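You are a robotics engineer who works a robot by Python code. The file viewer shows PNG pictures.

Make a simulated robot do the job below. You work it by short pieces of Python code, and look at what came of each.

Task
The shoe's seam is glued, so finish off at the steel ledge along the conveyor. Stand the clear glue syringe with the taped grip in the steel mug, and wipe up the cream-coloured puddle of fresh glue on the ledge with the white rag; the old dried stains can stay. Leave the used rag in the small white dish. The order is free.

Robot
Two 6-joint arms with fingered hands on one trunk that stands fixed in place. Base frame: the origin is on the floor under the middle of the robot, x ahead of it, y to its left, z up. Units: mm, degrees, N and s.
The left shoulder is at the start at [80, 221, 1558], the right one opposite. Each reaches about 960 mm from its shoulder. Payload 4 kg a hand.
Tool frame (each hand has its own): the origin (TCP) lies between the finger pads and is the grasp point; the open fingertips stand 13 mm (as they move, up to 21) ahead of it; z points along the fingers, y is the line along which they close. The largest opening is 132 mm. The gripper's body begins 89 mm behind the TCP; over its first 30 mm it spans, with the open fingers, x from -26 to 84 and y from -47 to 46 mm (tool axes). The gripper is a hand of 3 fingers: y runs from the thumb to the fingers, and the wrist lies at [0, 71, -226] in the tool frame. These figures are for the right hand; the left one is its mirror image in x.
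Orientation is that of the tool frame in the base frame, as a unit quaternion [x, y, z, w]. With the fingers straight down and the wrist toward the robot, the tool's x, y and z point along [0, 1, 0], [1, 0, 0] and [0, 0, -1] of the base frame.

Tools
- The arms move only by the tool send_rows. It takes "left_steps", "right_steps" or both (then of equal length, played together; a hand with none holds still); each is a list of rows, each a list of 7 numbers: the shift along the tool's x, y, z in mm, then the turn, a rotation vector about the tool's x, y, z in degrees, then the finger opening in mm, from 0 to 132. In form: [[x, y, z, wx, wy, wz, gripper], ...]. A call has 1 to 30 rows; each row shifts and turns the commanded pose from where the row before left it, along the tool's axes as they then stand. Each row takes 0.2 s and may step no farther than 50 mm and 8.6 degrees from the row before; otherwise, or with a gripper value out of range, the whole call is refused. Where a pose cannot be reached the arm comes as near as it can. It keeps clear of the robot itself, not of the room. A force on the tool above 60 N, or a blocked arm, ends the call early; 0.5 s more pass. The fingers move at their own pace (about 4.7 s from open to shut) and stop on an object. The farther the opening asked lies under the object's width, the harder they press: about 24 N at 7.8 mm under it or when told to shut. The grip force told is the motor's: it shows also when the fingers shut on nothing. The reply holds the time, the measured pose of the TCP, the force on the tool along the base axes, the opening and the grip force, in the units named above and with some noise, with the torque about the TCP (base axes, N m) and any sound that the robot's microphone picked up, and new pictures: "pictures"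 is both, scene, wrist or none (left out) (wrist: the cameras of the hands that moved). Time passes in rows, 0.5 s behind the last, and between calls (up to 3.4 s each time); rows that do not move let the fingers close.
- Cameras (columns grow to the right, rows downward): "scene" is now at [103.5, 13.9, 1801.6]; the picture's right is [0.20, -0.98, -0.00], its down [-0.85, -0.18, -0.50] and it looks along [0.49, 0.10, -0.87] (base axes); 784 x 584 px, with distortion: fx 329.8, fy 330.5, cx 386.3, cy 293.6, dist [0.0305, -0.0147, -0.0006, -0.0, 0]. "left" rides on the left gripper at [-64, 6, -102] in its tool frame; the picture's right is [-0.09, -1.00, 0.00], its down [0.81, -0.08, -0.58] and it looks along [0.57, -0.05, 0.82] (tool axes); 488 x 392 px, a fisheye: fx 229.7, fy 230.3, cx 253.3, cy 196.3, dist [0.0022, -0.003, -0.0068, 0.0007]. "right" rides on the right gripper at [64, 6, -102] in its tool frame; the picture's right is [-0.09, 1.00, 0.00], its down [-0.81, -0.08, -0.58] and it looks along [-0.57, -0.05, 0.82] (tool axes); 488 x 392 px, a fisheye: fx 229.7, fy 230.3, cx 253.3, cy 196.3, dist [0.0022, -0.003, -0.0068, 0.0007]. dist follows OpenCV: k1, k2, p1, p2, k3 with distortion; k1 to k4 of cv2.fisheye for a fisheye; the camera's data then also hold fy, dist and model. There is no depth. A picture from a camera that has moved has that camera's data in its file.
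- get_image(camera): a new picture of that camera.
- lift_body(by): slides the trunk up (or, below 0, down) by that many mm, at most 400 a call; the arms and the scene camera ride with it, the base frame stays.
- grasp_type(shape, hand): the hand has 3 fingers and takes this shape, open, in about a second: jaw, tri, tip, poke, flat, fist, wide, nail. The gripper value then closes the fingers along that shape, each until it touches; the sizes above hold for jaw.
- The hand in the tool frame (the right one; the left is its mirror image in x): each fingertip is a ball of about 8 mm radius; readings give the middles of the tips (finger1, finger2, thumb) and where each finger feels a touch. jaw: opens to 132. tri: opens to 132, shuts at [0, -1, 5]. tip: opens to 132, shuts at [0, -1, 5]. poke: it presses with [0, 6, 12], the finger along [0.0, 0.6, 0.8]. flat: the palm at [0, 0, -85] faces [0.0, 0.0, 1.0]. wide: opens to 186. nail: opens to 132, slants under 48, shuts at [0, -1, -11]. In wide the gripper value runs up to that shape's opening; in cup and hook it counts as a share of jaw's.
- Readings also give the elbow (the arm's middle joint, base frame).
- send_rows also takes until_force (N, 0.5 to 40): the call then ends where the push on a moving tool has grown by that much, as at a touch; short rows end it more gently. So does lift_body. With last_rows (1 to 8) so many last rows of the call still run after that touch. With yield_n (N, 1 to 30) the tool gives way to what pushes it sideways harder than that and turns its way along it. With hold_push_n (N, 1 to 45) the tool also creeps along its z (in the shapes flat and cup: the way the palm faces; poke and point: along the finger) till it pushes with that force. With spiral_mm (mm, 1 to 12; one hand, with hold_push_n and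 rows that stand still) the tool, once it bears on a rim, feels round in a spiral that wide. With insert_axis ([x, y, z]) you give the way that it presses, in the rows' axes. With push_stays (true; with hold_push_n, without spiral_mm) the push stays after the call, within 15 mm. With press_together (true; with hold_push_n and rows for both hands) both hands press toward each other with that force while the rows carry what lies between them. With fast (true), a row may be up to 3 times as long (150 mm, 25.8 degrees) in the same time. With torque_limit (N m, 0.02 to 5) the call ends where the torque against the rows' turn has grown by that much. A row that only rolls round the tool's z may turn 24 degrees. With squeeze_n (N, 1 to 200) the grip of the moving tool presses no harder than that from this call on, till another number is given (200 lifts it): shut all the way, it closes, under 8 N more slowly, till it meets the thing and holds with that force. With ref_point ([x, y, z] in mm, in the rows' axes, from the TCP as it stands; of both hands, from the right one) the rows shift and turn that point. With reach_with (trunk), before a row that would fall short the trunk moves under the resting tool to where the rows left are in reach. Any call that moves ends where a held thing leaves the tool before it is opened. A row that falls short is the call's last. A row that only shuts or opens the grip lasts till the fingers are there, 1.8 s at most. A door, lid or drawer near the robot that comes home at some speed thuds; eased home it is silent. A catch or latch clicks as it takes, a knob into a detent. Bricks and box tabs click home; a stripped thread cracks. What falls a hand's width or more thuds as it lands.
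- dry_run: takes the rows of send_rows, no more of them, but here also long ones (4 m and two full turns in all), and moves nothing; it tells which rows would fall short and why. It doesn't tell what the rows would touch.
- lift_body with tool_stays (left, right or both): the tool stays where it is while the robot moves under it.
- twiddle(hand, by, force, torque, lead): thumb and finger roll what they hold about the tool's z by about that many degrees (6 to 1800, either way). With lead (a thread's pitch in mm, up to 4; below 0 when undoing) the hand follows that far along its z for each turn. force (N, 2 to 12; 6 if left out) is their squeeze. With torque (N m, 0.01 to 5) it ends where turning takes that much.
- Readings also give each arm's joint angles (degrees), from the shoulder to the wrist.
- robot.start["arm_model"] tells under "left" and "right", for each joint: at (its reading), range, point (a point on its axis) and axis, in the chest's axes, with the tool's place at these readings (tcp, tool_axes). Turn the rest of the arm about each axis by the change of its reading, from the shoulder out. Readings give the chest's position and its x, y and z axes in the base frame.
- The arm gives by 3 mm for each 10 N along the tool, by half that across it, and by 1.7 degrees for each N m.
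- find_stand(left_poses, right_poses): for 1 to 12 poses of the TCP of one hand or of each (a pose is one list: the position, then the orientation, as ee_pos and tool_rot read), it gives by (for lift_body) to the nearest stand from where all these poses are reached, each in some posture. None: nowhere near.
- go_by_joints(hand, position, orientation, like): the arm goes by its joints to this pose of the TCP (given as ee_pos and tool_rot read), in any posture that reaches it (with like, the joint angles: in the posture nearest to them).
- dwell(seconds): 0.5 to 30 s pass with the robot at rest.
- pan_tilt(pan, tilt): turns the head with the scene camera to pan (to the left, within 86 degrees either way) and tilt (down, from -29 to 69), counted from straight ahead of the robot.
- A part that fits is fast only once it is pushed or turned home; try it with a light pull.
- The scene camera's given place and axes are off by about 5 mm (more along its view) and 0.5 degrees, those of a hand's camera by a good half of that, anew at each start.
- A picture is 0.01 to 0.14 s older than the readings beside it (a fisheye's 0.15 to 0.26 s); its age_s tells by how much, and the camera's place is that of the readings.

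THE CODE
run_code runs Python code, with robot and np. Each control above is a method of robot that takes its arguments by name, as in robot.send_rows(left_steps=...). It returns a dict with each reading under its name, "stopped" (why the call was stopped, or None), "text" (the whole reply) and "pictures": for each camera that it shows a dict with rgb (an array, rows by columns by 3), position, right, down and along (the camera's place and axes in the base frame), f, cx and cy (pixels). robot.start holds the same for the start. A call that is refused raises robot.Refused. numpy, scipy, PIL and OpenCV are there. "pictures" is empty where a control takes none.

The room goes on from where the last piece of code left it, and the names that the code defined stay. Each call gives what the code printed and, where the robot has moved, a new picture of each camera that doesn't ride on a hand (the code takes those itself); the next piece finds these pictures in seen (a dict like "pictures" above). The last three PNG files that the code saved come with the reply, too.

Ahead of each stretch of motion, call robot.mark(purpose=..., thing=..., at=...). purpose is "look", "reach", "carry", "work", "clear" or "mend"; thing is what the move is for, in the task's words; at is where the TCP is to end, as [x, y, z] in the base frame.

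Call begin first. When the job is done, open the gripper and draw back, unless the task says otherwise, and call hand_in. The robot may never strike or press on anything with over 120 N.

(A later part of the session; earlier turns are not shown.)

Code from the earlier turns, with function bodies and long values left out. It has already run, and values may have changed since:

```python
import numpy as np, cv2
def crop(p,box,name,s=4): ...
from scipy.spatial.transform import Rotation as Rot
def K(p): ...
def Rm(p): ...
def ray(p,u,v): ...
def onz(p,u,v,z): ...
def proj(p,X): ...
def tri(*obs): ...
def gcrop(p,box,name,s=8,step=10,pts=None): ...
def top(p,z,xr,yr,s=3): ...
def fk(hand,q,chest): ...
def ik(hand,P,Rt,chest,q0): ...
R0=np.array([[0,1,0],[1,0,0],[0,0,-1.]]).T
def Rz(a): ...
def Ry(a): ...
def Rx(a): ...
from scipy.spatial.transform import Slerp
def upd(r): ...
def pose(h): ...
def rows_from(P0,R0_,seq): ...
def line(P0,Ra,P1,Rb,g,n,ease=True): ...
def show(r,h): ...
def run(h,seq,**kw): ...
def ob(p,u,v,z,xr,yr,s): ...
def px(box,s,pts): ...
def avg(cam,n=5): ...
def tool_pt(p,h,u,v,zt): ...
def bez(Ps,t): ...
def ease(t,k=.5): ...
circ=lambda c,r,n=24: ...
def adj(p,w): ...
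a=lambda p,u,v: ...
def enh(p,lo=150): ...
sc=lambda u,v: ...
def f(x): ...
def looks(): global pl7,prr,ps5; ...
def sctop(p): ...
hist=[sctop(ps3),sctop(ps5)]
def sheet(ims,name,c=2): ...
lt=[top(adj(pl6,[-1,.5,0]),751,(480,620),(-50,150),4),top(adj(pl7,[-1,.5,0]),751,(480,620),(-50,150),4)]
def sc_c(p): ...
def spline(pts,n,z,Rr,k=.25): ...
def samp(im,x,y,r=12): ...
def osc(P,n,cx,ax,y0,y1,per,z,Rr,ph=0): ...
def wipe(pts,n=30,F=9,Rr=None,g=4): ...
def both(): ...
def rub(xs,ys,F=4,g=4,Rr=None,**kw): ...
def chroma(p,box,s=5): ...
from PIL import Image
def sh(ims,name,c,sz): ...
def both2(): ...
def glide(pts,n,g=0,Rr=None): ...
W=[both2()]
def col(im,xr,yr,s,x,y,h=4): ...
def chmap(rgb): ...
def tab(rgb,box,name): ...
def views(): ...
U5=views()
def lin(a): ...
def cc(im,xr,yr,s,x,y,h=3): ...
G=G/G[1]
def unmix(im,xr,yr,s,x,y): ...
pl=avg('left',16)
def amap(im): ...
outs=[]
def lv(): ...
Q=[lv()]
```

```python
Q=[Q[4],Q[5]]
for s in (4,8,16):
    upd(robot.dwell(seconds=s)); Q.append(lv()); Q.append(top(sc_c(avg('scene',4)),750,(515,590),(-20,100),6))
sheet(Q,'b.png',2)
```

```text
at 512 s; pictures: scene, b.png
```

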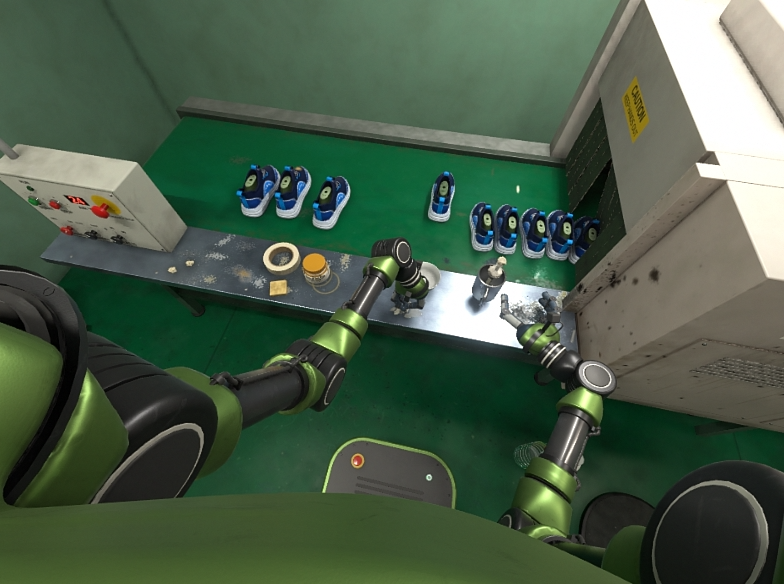

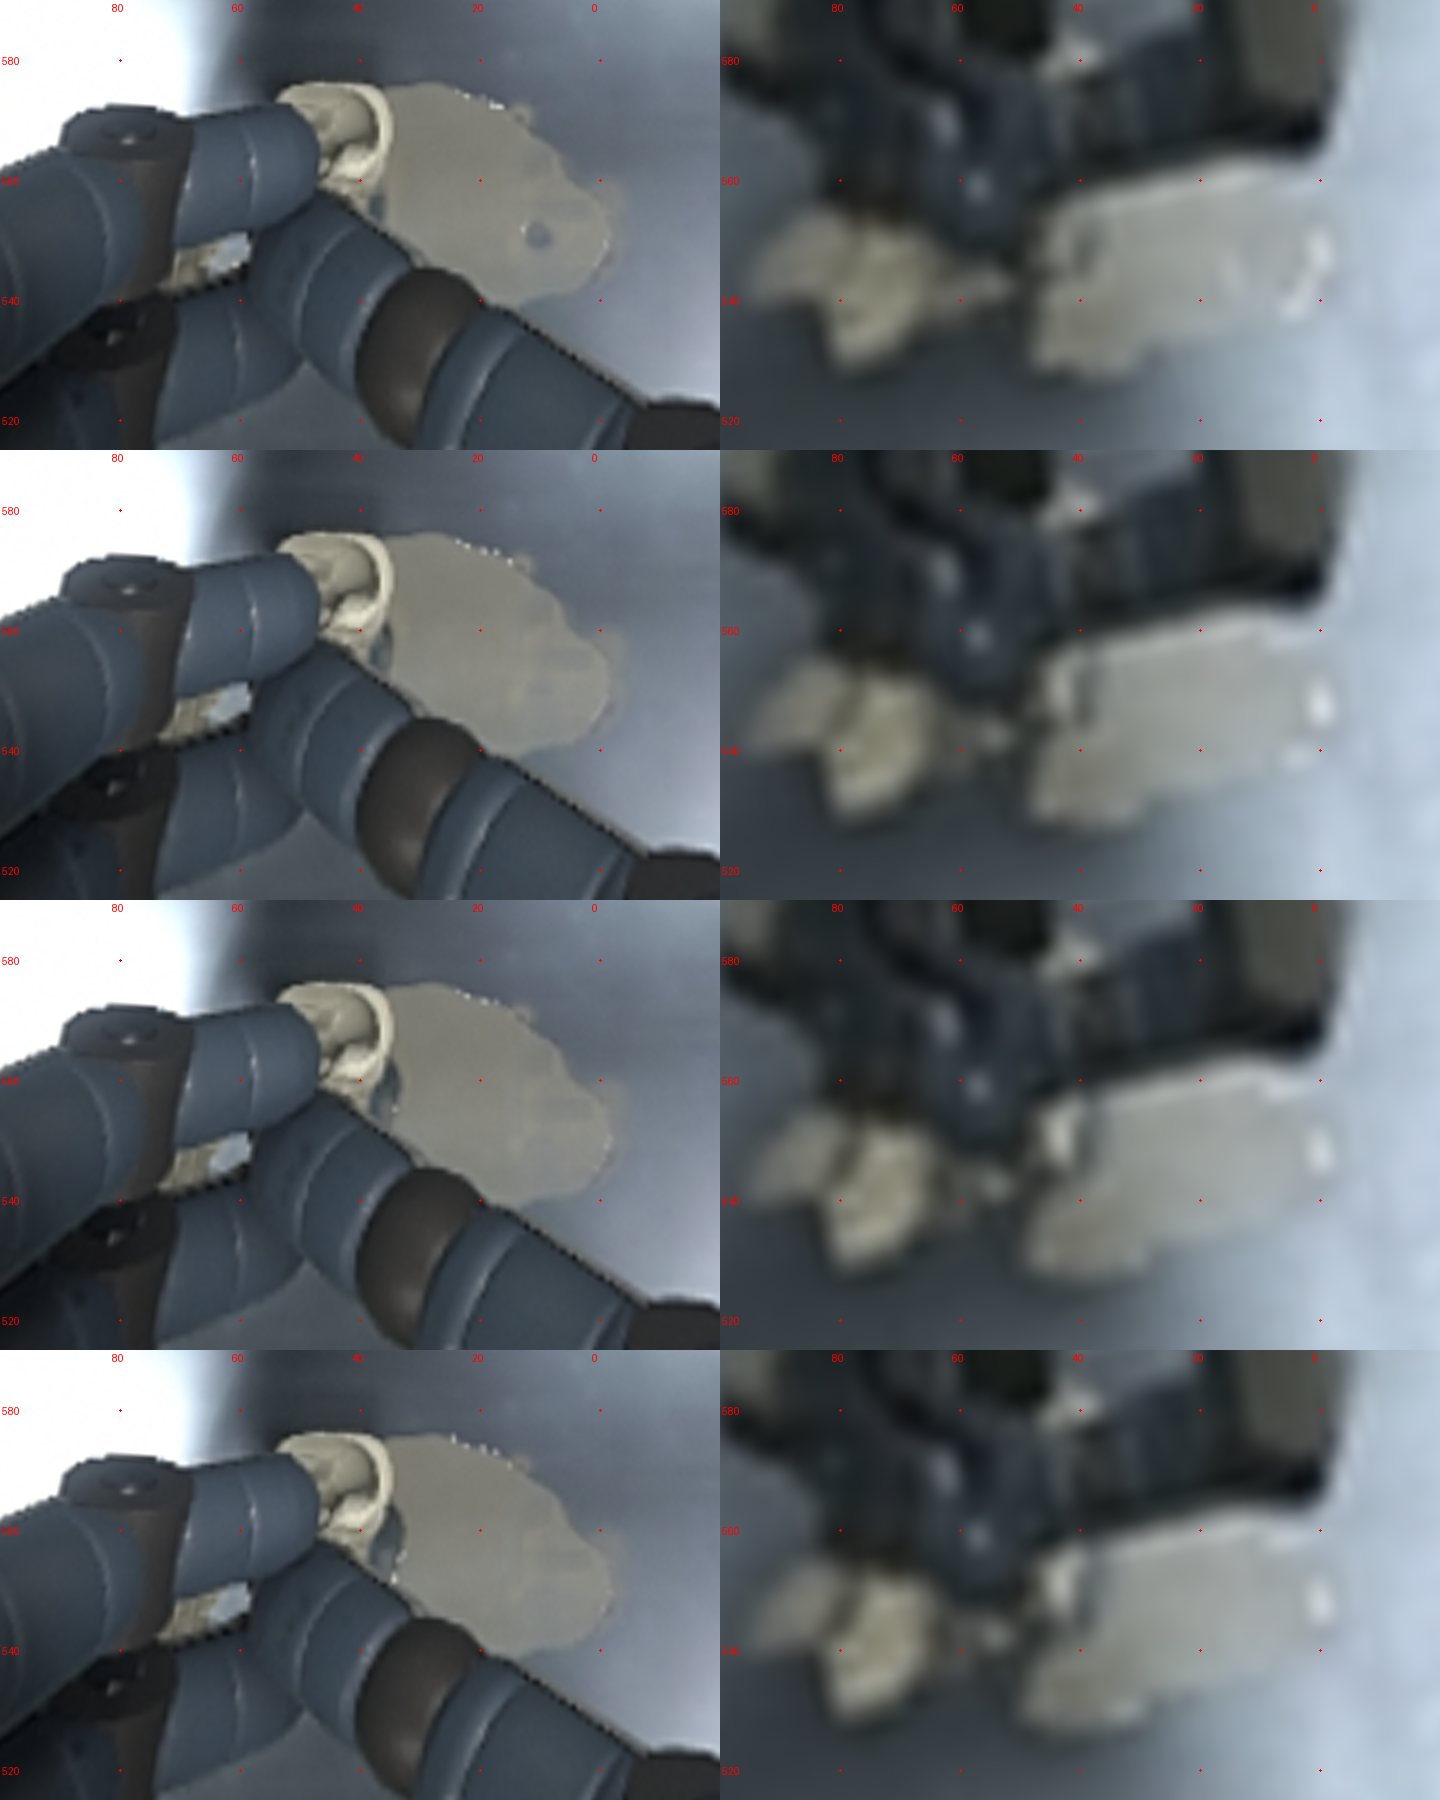

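```python
robot.mark(purpose='work',thing='dab the glue with the white rag',at=[548,82,770])
r=glide([(558,55,790),(556,80,792)],3)
U6=views()
r=glide([(548,82,782),(548,82,770)],3)
U7=views()
upd(robot.dwell(seconds=8))
U8=views()
r=glide([(549,84,790),(560,112,795)],3)
U9=views()
upd(robot.dwell(seconds=4))
U10=views()
sheet(U6+U7+U8+U9+U10,'b.png',3)
```

```text
None 513.2 [556.9, 81.1, 791.8] [-0.7, 0.5, -0.6] None 0.6
None 514.4 [546.4, 82.7, 769.9] [0.2, 0.1, -0.7] None 0.6
None 523.5 [560.0, 109.7, 794.5] [0.4, 0.5, -0.7] None 0.6
at 528 s; pictures: scene, b.png
```

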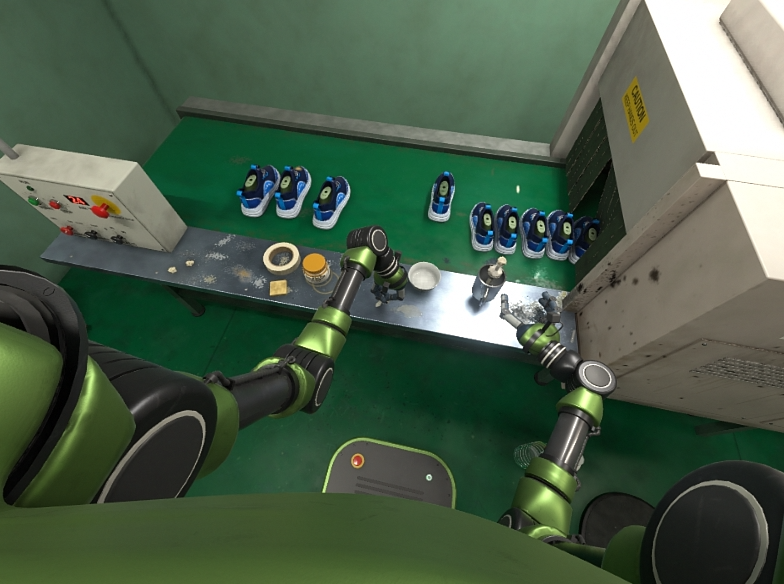

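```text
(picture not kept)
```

```python
def meas(im,xr=(510,590),yr=(-20,110),s=5):
    a=lin(np.array(im)); b=lin([118,130,145]); b=b/b[1]
    M=np.linalg.pinv(np.c_[G,b]); A_=cv2.GaussianBlur((a@M[0]).astype(np.float32),(0,0),3)
    X=xr[1]-np.arange(A_.shape[0])/s;Y=yr[1]-np.arange(A_.shape[1])/s
    m=((X>522)&(X<576))[:,None]&((Y>-8)&(Y<97))[None,:]
    c=((X>543)&(X<564))[:,None]&((Y>18)&(Y<48))[None,:]
    return 'sum %.0f area %.0f centre %.3f'%((A_*m).sum()/s/s,((A_>0.09)&m).sum()/s/s,A_[c].mean())
for nm,U in (('U5',U5),('U9',U9),('U10',U10)): print(nm,meas(U[1]))
for i in (0,7,10,11,12): print(i,meas(hist[i],(480,620),(-50,150),4))
pl2_=avg('left',12)
sheet([top(adj(p,[-1,.5,0]),751,(520,585),(-15,100),8) for p in (pl,pl2_)],'z.png',2)
```

```text
U5 sum 505 area 2608 centre 0.172
U9 sum 470 area 2259 centre 0.180
U10 sum 478 area 2349 centre 0.177
0 sum 1022 area 2545 centre 0.407
7 sum 625 area 2647 centre 0.234
10 sum 661 area 2183 centre 0.188
11 sum 630 area 2035 centre 0.193
12 sum 642 area 2063 centre 0.198
at 528 s; pictures: z.png
```

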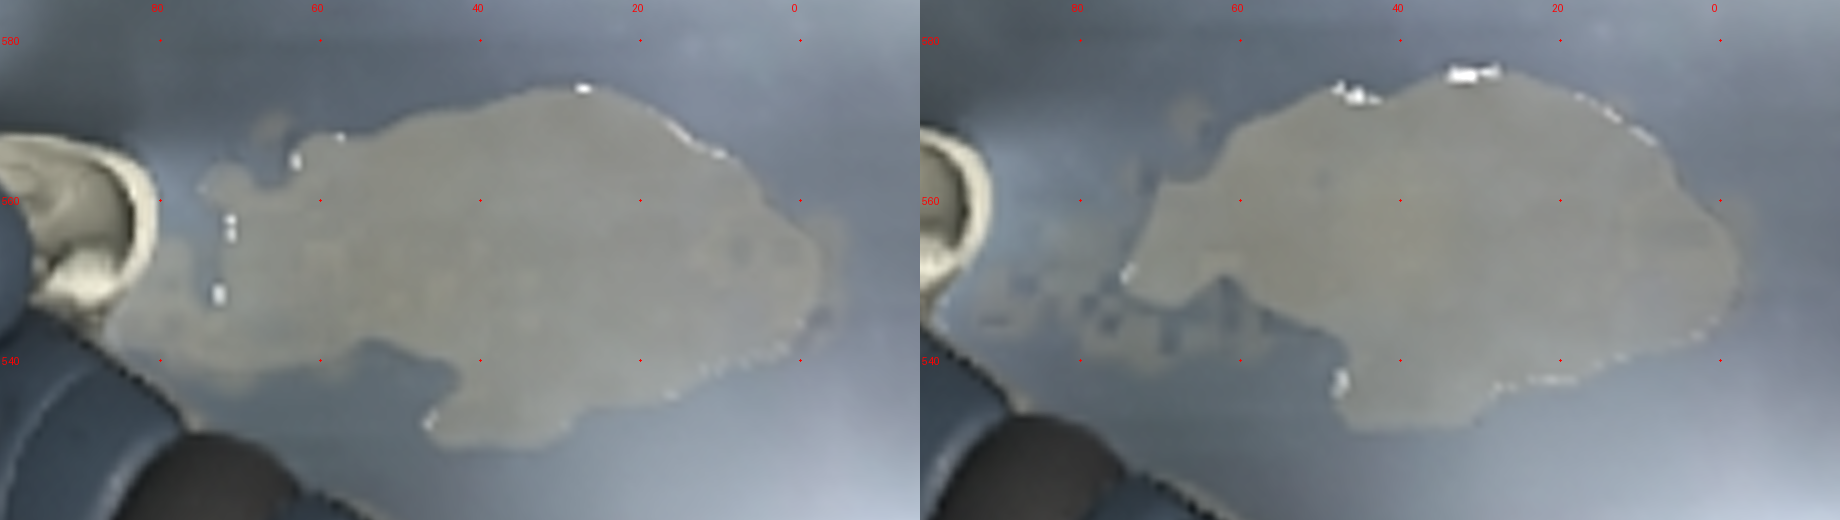

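```python
robot.mark(purpose='work',thing='dab the glue with the white rag',at=[553,100,770])
r=glide([(555,76,788),(554,73,770)],4)
upd(robot.dwell(seconds=7))
U11=views()
r=glide([(552,100,769.5)],22)
U12=views()
upd(robot.dwell(seconds=4))
r=glide([(553,102,788),(560,120,793)],3)
U13=views()
sheet(U10+U11+U12+U13,'b.png',3)
print(meas(U13[1]))
```

```text
None 528.9 [555.7, 72.6, 771.5] [-0.3, 0.4, -0.5] None 0.6
None 540.9 [551.3, 100.6, 769.2] [-0.5, 0.4, 0.1] None 0.6
None 546.1 [558.9, 119.0, 792.5] [0.6, 0.1, -0.1] None 0.6
sum 477 area 2409 centre 0.172
at 546 s; pictures: scene, b.png
```

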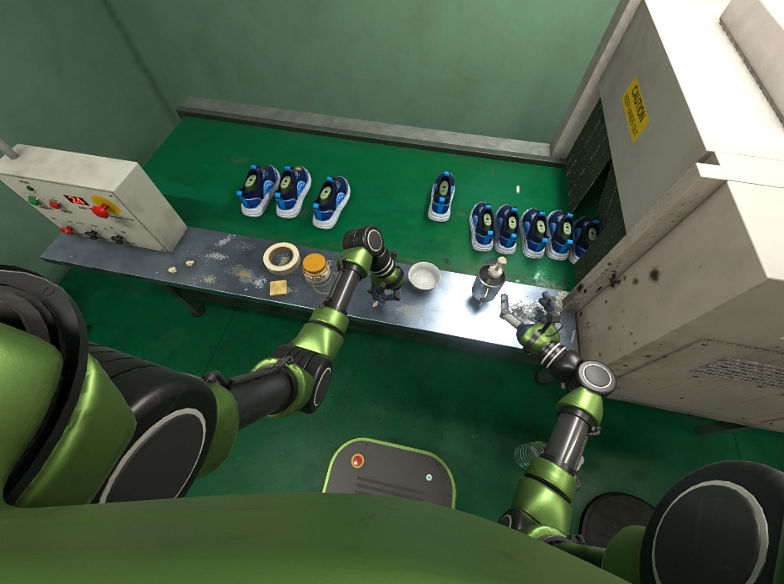

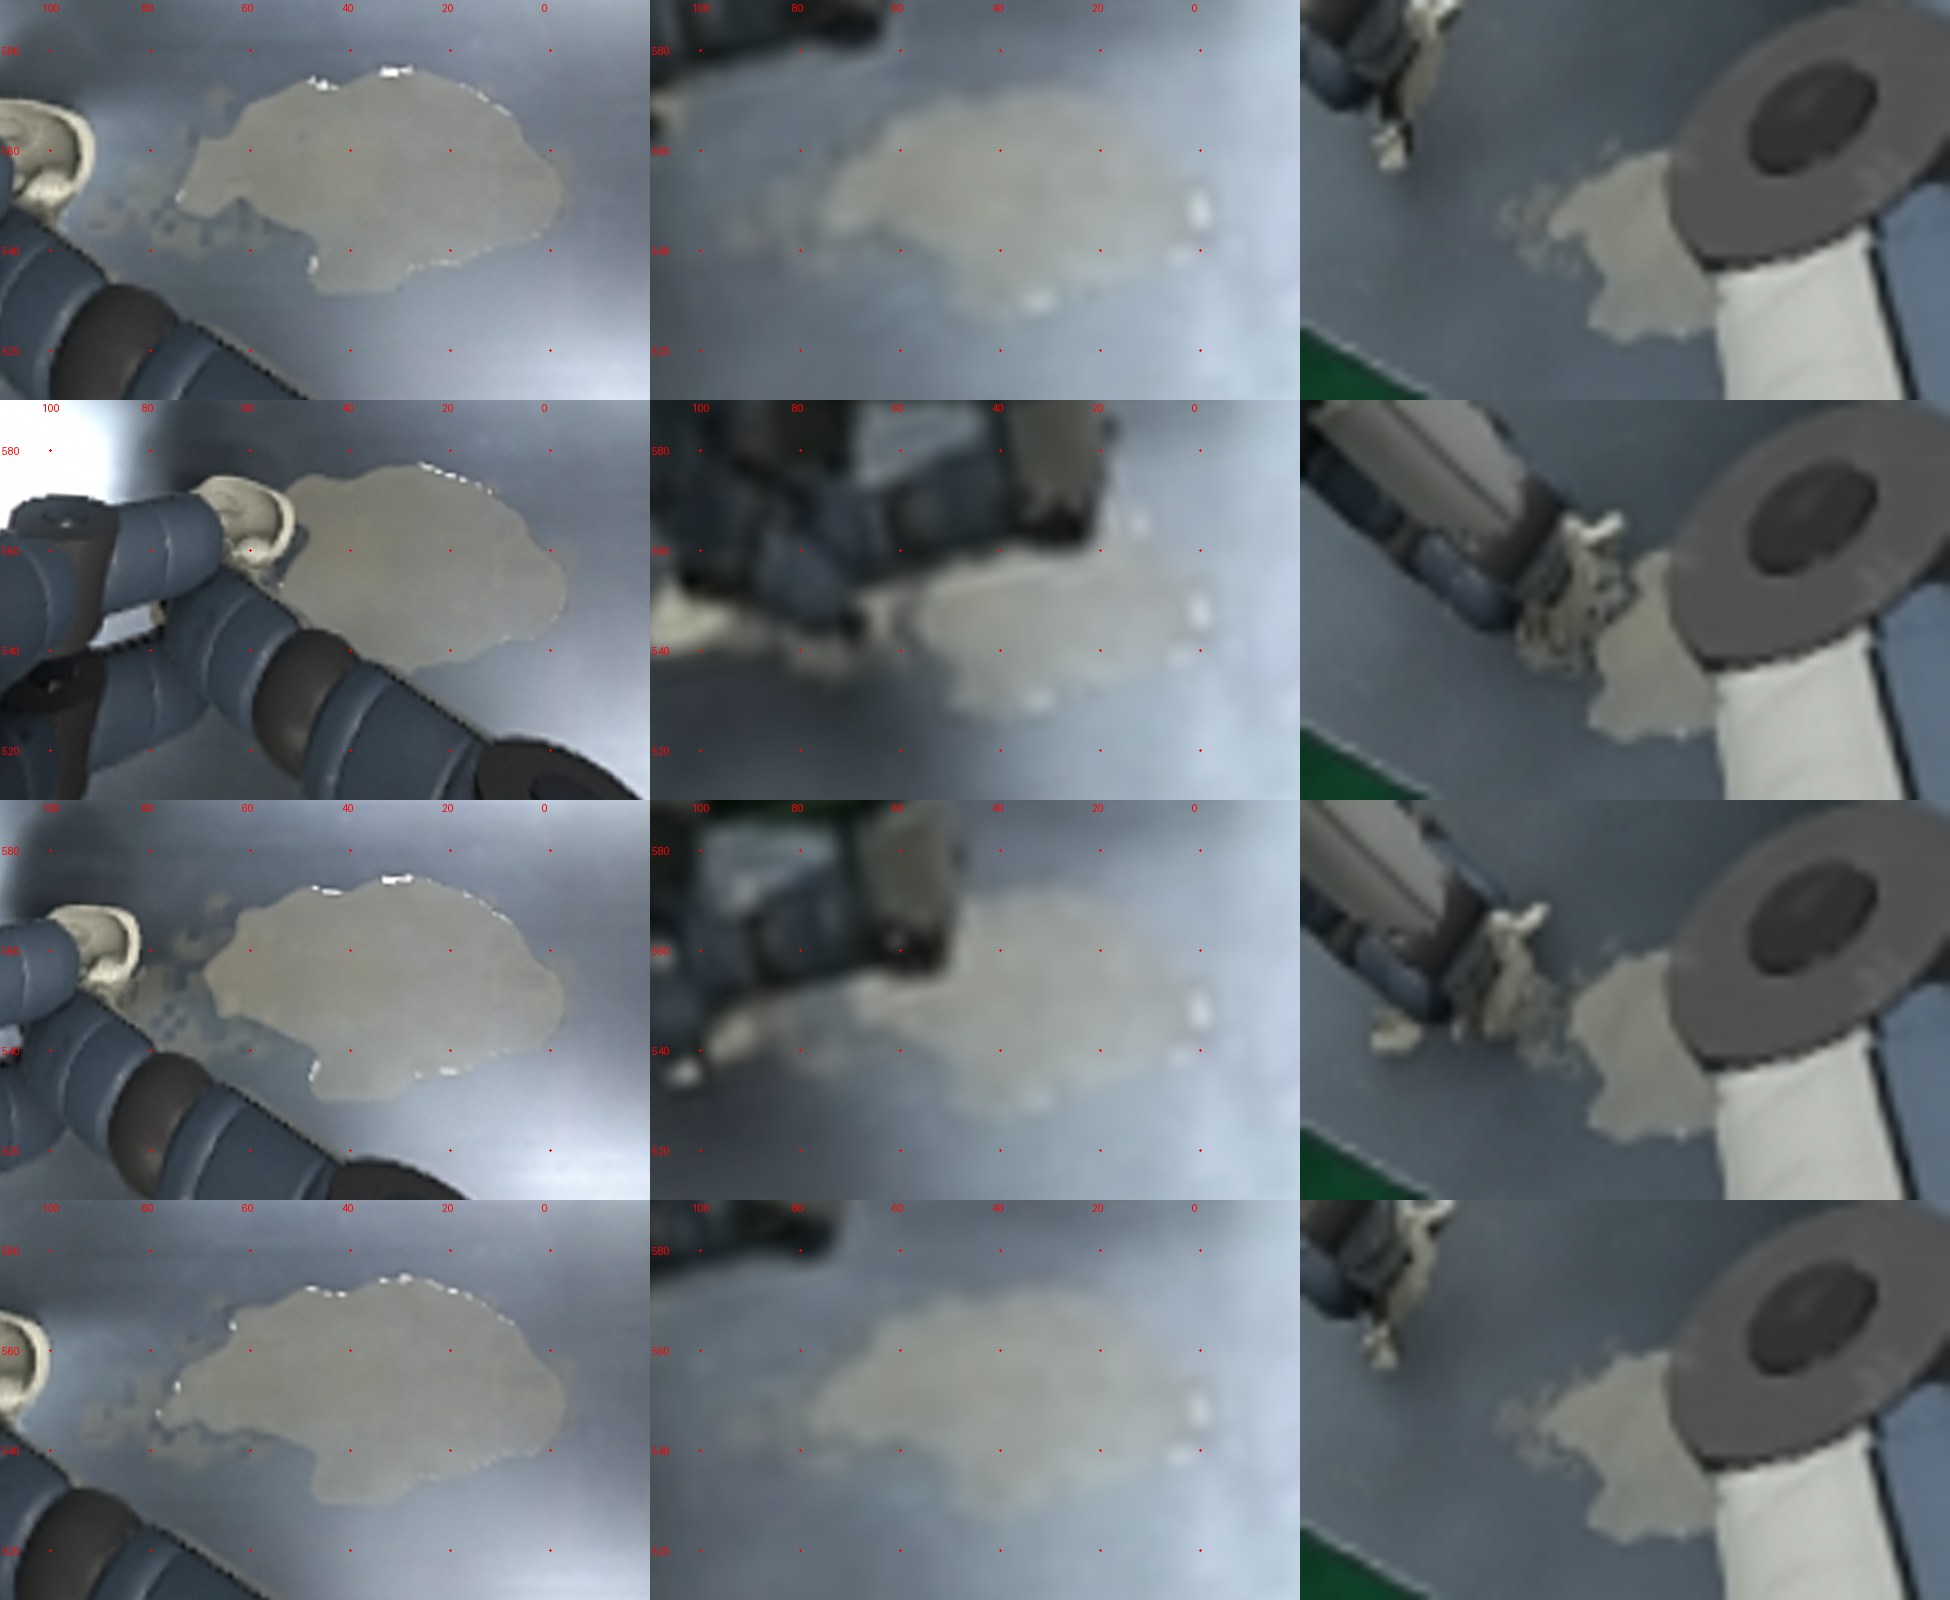

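```python
robot.mark(purpose='work',thing='turn the white rag over',at=[552,42,770])
P,R=pose('left')
def tiltR(yaw,tl): return Rz(yaw)@Ry(0)@R0 if tl==0 else Rz(yaw)@R0@Ry(-tl)
Rq=Rot.from_rotvec(np.radians(8)*np.array([-0.35,-0.94,0])).as_matrix()@Rz(102)@R0
E=np.array([552,42,771.])
sl=Slerp([0,1],Rot.from_matrix([R,Rq]))
pts=[P,np.array([555,60,795.]),E+[0,0,15],E]
n=7;seq=[]
for i in range(1,n+1):
    t=i/n;t=0.4*t+0.6*t*t*(3-2*t)
    seq.append((bez(pts,t),sl(min(t,1)).as_matrix(),0))
Rg2=Rz(55)@R0
seq+=[(E,Rq,30)]+line(E,Rq,E+[3,-3,17],Rq,34,2,ease=False)+line(E+[3,-3,17],Rq,[564,32,789],Rg2,34,7)
r=run('left',seq)
if r:
    pf=avg('left',3); top(adj(pf,[-1,.5,0]),758,(505,595),(-15,95),10).save('z.png')
    pr=avg('right',3); gcrop(pr,(40,200,130,290),'r.png',9)
    top(sc_c(avg('scene',4)),755,(505,595),(-15,95),8).save('a.png')
```

```text
stopped None t 550.7
  left_ee_pos [565.2, 32.1, 788.7]
  left_tool_rot [0.302, 0.953, 0.002, -0.001]
  left_ft_force [0.4, 0.1, -0.4]
  left_ft_torque [-0.03, 0.05, 0.01]
  left_grip_width 33.2
  left_grip_force 0.1
  left_shape jaw
  left_fingertips [[-12.3, 25.3, 6.4], [11.6, 25.4, 5.5], [0.0, -26.0, 4.1]]
  left_joint angles [-14.1, 26.5, 0.0, 59.1, 37.3, -99.8, 70.7]
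  left_elbow [276.2, 172.4, 1078.8]
  left joints allow a turn about the tool's z of [50.0, -90.0]
  chest [3.2, -0.9, 1397.3]
["left joints allow a turn about the tool's z of: [50.0, -90.0]"]
at 551 s; pictures: scene, z.png, r.png, a.png
```

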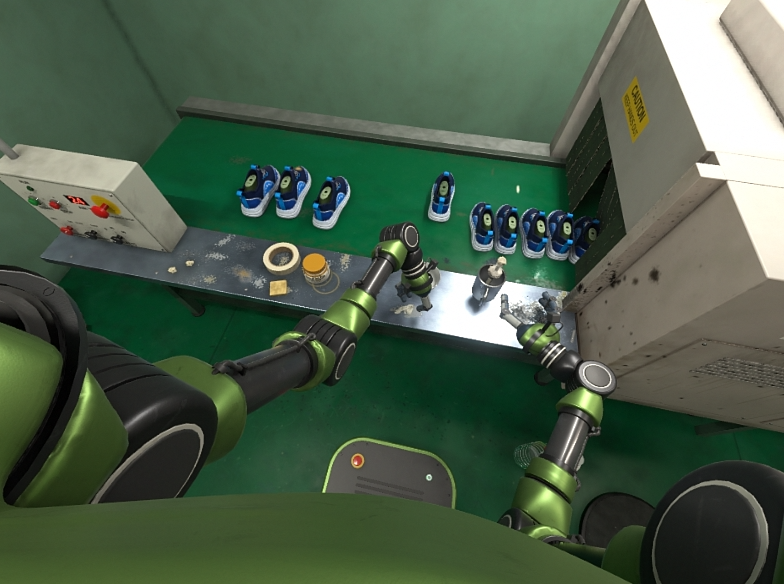

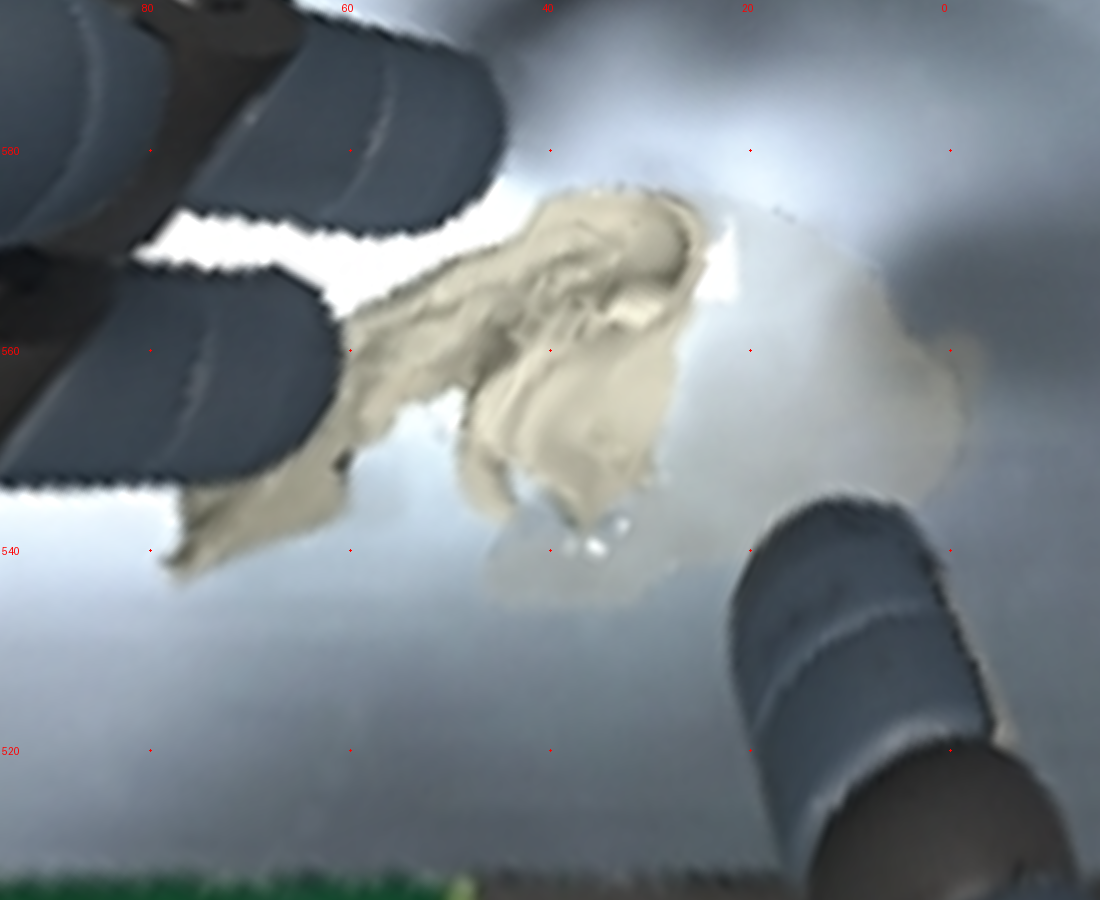

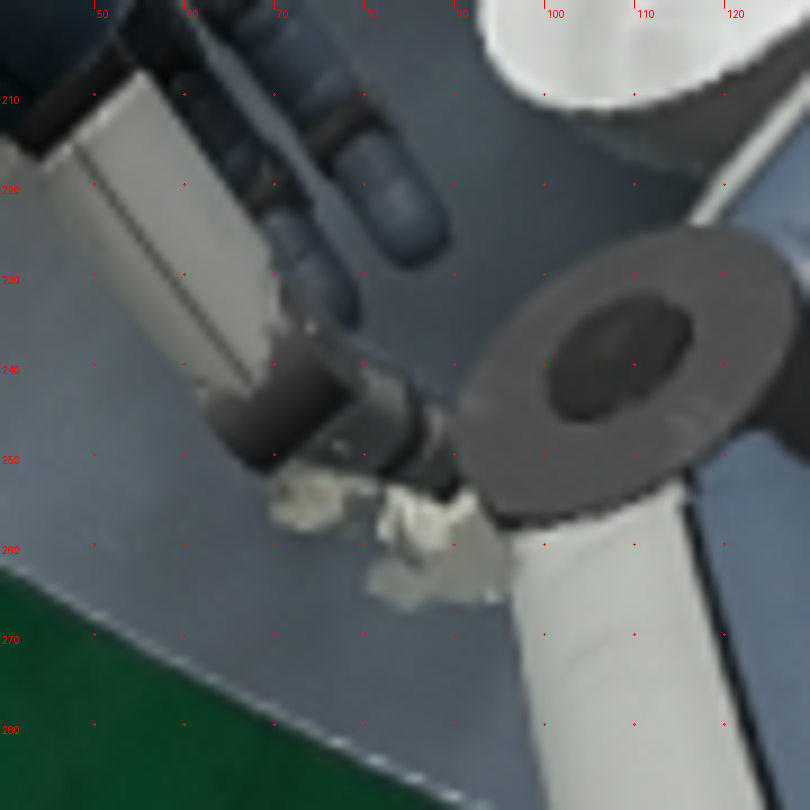

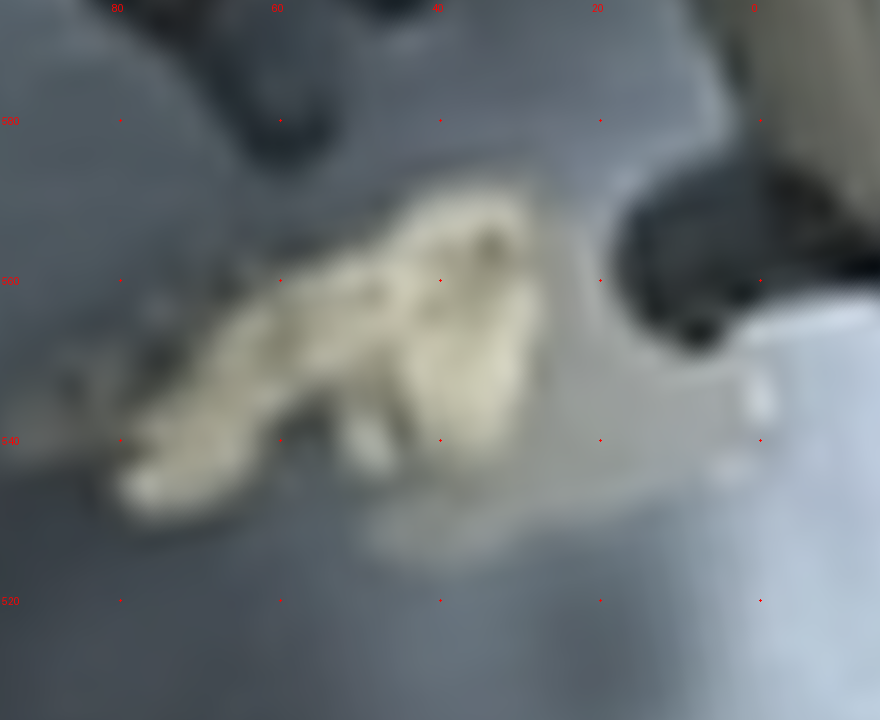

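```python
robot.mark(purpose='reach',thing='white rag',at=[572,30,765])
P,R=pose('left')
r=run('left',line(P,R,[572,30,778],Rg2,30,2)+line([572,30,778],Rg2,[572,30,762],Rg2,30,3,ease=False),until_force=2.5)
P,R=pose('left')
r=run('left',[(P,Rg2,30),(P,Rg2,0),(P,Rg2,0)],hold_push_n=2)
pf2=avg('left',2)
robot.mark(purpose='work',thing='turn the white rag over',at=[565,28,825])
P,R=pose('left')
yhat=Rg2[:,1]
Rf=Rot.from_rotvec(-np.radians(65)*yhat).as_matrix()@Rg2
print('tool z',Rf[:,2],'tool x',Rf[:,0])
seq=line(P,R,P+[0,0,12],Rg2,0,2,ease=False)+line(P+[0,0,12],Rg2,[562,30,825],Rf,0,11)
print(robot.dry_run(left_steps=rows_from(P,R,seq+line([562,30,825],Rf,[525,58,778],Rf,0,4)))['text'])
r=run('left',seq)
pf3=avg('left',3)
sheet([Image.fromarray(p['rgb']).crop((150,80,370,300)).resize((770,770),Image.BICUBIC) for p in (pf2,pf3)],'l.png',2)
pr=avg('right',3); gcrop(pr,(10,170,130,290),'r.png',8)
sd=avg('scene',4); gcrop(sd,(360,260,450,340),'a.png',10)
```

```text
stopped stopped in row 5 (left hand): the force on the tool changed by as much as was asked; the commanded pose now lies on the row's line, as far along as the tool got t 552.7
  left_ee_pos [572.0, 30.0, 764.7]
  left_tool_rot [0.303, 0.953, 0.001, -0.001]
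  left_ft_force [0.7, 0.7, 1.2]
  left_ft_torque [-0.02, 0.0, -0.01]
  left_grip_width 29.9
  left_grip_force 0.0
  left_shape jaw
  left_fingertips [[-12.1, 22.8, 4.6], [12.4, 23.4, 4.8], [0.1, -24.4, 4.6]]
  left_joint angles [-14.1, 29.3, 0.0, 50.5, 36.9, -95.3, 67.1]
  left_elbow [288.5, 167.1, 1087.9]
  left joints allow a turn about the tool's z of [250.0, -90.0]
  chest [3.9, -1.4, 1397.5]
["left joints allow a turn about the tool's z of: [250.0, -90.0]", "stopped in row 5 (left hand): the force on the tool changed by as much as was asked; the commanded pose now lies on the row's line, as far along as the tool got"]
stopped None t 555.6
  left_ee_pos [572.7, 31.2, 766.9]
  left_tool_rot [0.299, 0.954, -0.003, -0.001]
  left_ft_force [-0.4, 0.3, -0.4]
  left_mean force [0.11, 0.05, 1.1]
  left_ft_torque [0.03, -0.01, -0.01]
  left_grip_width 0.0
  left_grip_force 13.5
  left_shape jaw
  left_fingertips [[-12.5, -0.4, 5.5], [11.2, 5.6, 6.4], [0.5, -3.6, 4.7]]
  left_joint angles [-13.9, 29.0, 0.0, 51.0, 37.4, -95.3, 67.4]
  left_elbow [288.2, 168.6, 1089.1]
  left joints allow a turn about the tool's z of [250.0, -90.0]
  chest [3.5, -1.3, 1397.5]
["left joints allow a turn about the tool's z of: [250.0, -90.0]"]
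tool z [ 0.7 -0.5 -0.4] tool x [-0.3  0.2 -0.9]
every row is in reach
left fingertips at the last pose, as now bent (base frame): [[531.0, 51.0, 785.0], [527.0, 61.0, 763.0], [525.0, 51.0, 774.0]]
stopped None t 558.9
  left_ee_pos [560.0, 28.3, 824.0]
  left_tool_rot [0.254, 0.803, -0.161, 0.515]
  left_ft_force [0.1, 0.1, 0.0]
  left_ft_torque [0.01, 0.0, -0.01]
  left_grip_width 0.0
  left_grip_force 13.9
  left_shape jaw
  left_fingertips [[-12.0, 1.3, 5.2], [12.7, 5.5, 7.0], [-0.2, -3.9, 3.7]]
  left_joint angles [-2.7, -2.3, 0.0, 81.2, 73.6, -72.3, 10.2]
  left_elbow [104.1, 221.4, 1022.8]
  left joints allow a turn about the tool's z of [230.0, -100.0]
  chest [2.4, 0.0, 1398.9]
["left joints allow a turn about the tool's z of: [230.0, -100.0]"]
at 559 s; pictures: scene, l.png, r.png, a.png
```

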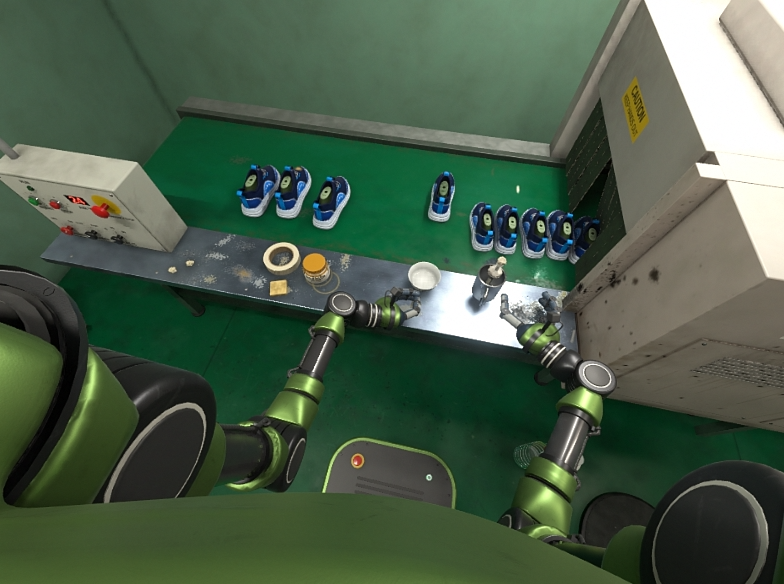

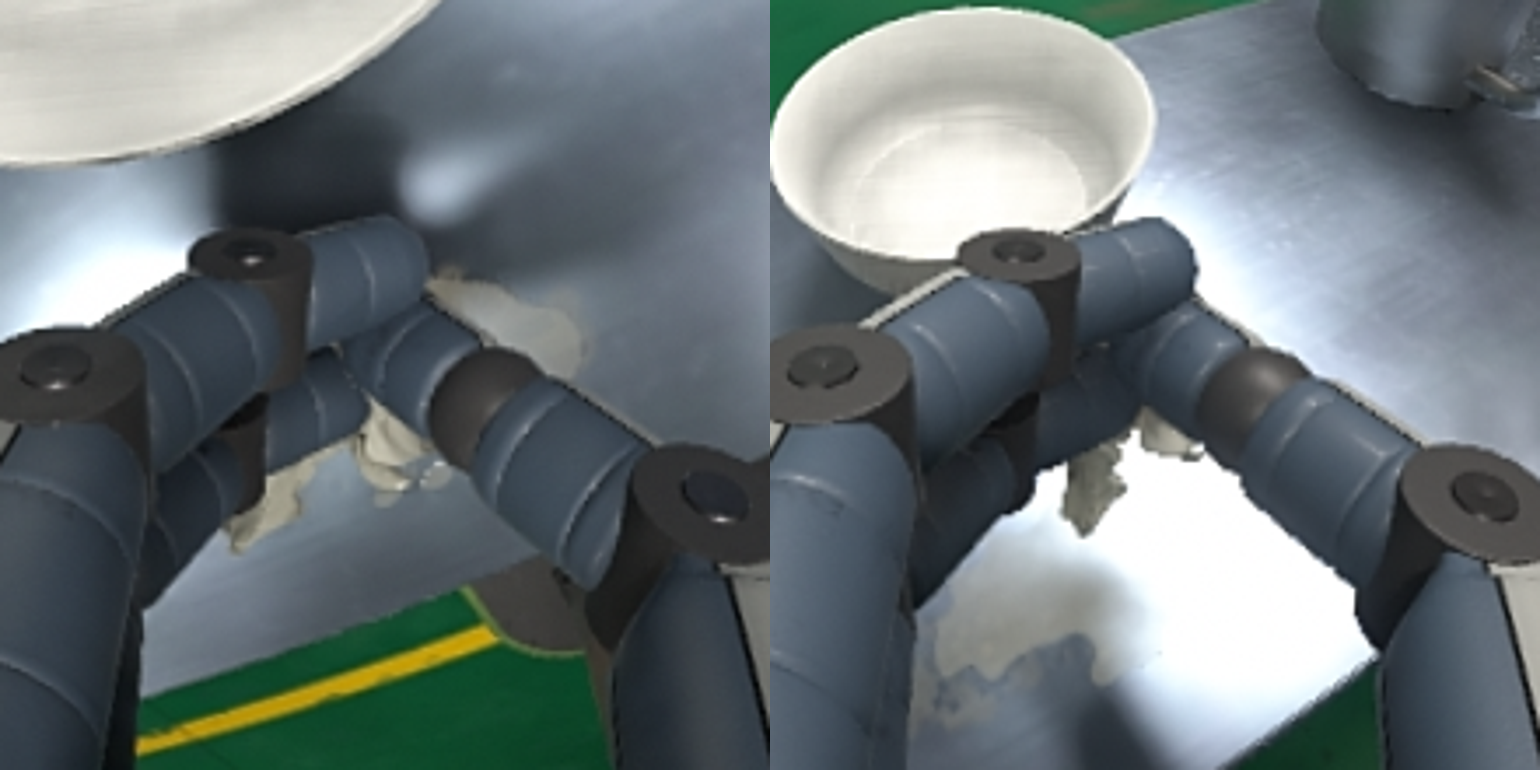

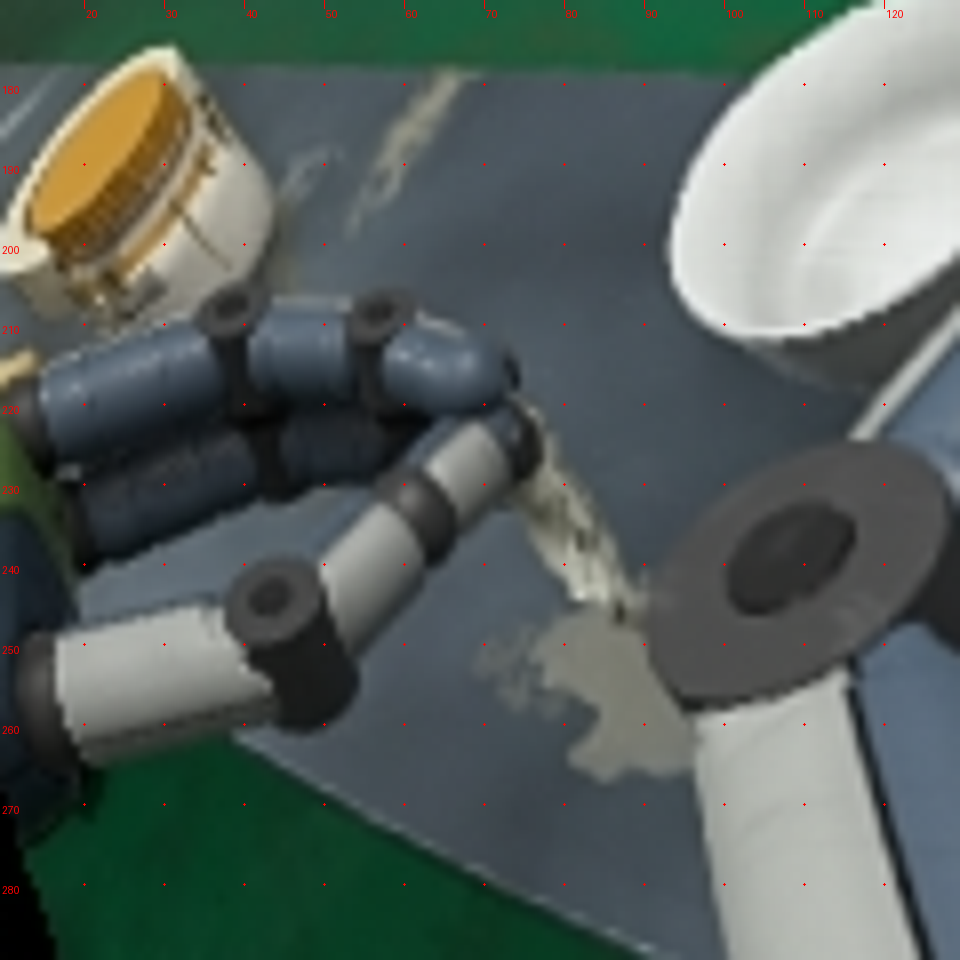

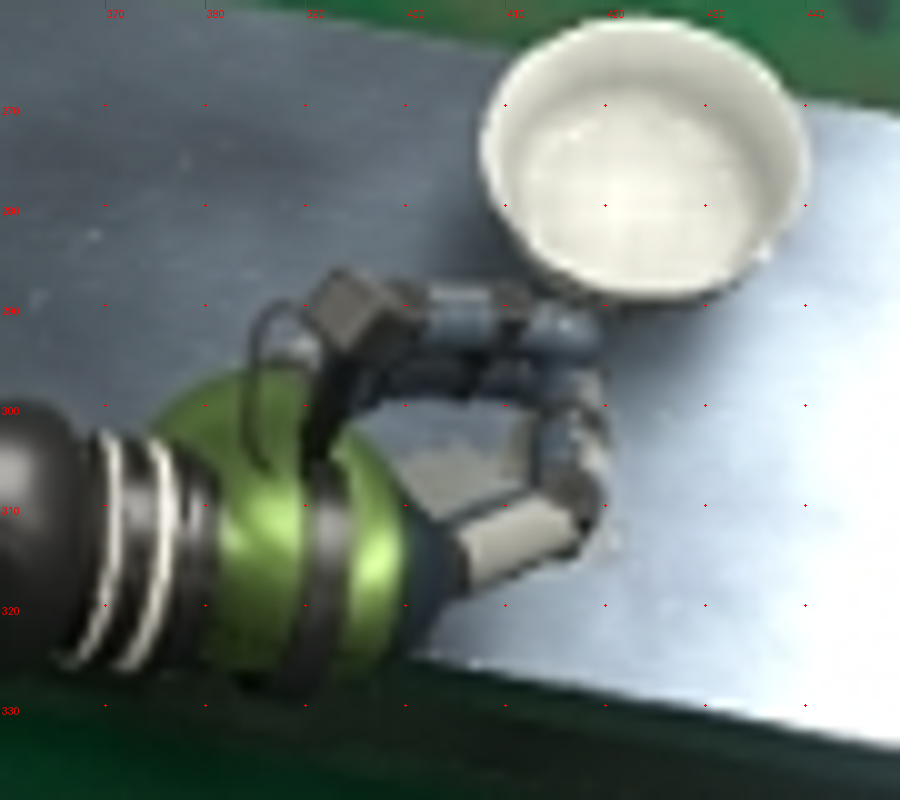

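```python
print(tri((adj(pf3,[-1,.5,0]),150+(1085-770)/3.5,80+535/3.5),(adj(pr,[-.9,.8,0]),88,247)))
robot.mark(purpose='work',thing='wipe the glue with the other side of the white rag',at=[533,62,779])
r=glide([(559,16,810),(553,24,798),(544,40,786),(533,60,779)],14,Rr=Rf)
def v3():
    a=avg('left',3);q=avg('right',3);s=avg('scene',3)
    return [Image.fromarray(a['rgb']).crop((190,110,350,250)).resize((640,560),Image.BICUBIC),Image.fromarray(q['rgb']).crop((50,210,130,280)).resize((640,560),Image.BICUBIC),top(sc_c(s),752,(500,612),(-25,103),5)]
Y0=v3()
upd(robot.dwell(seconds=4))
Y1=v3()
sheet(Y0+Y1,'b.png',3)
```

```text
(array([561.7,  33.4, 754.2]), [1.9, 1.9])
None 562.1 [533.8, 59.1, 778.2] [0.1, 0.5, 0.4] None 0.0
at 566 s; pictures: scene, b.png
```

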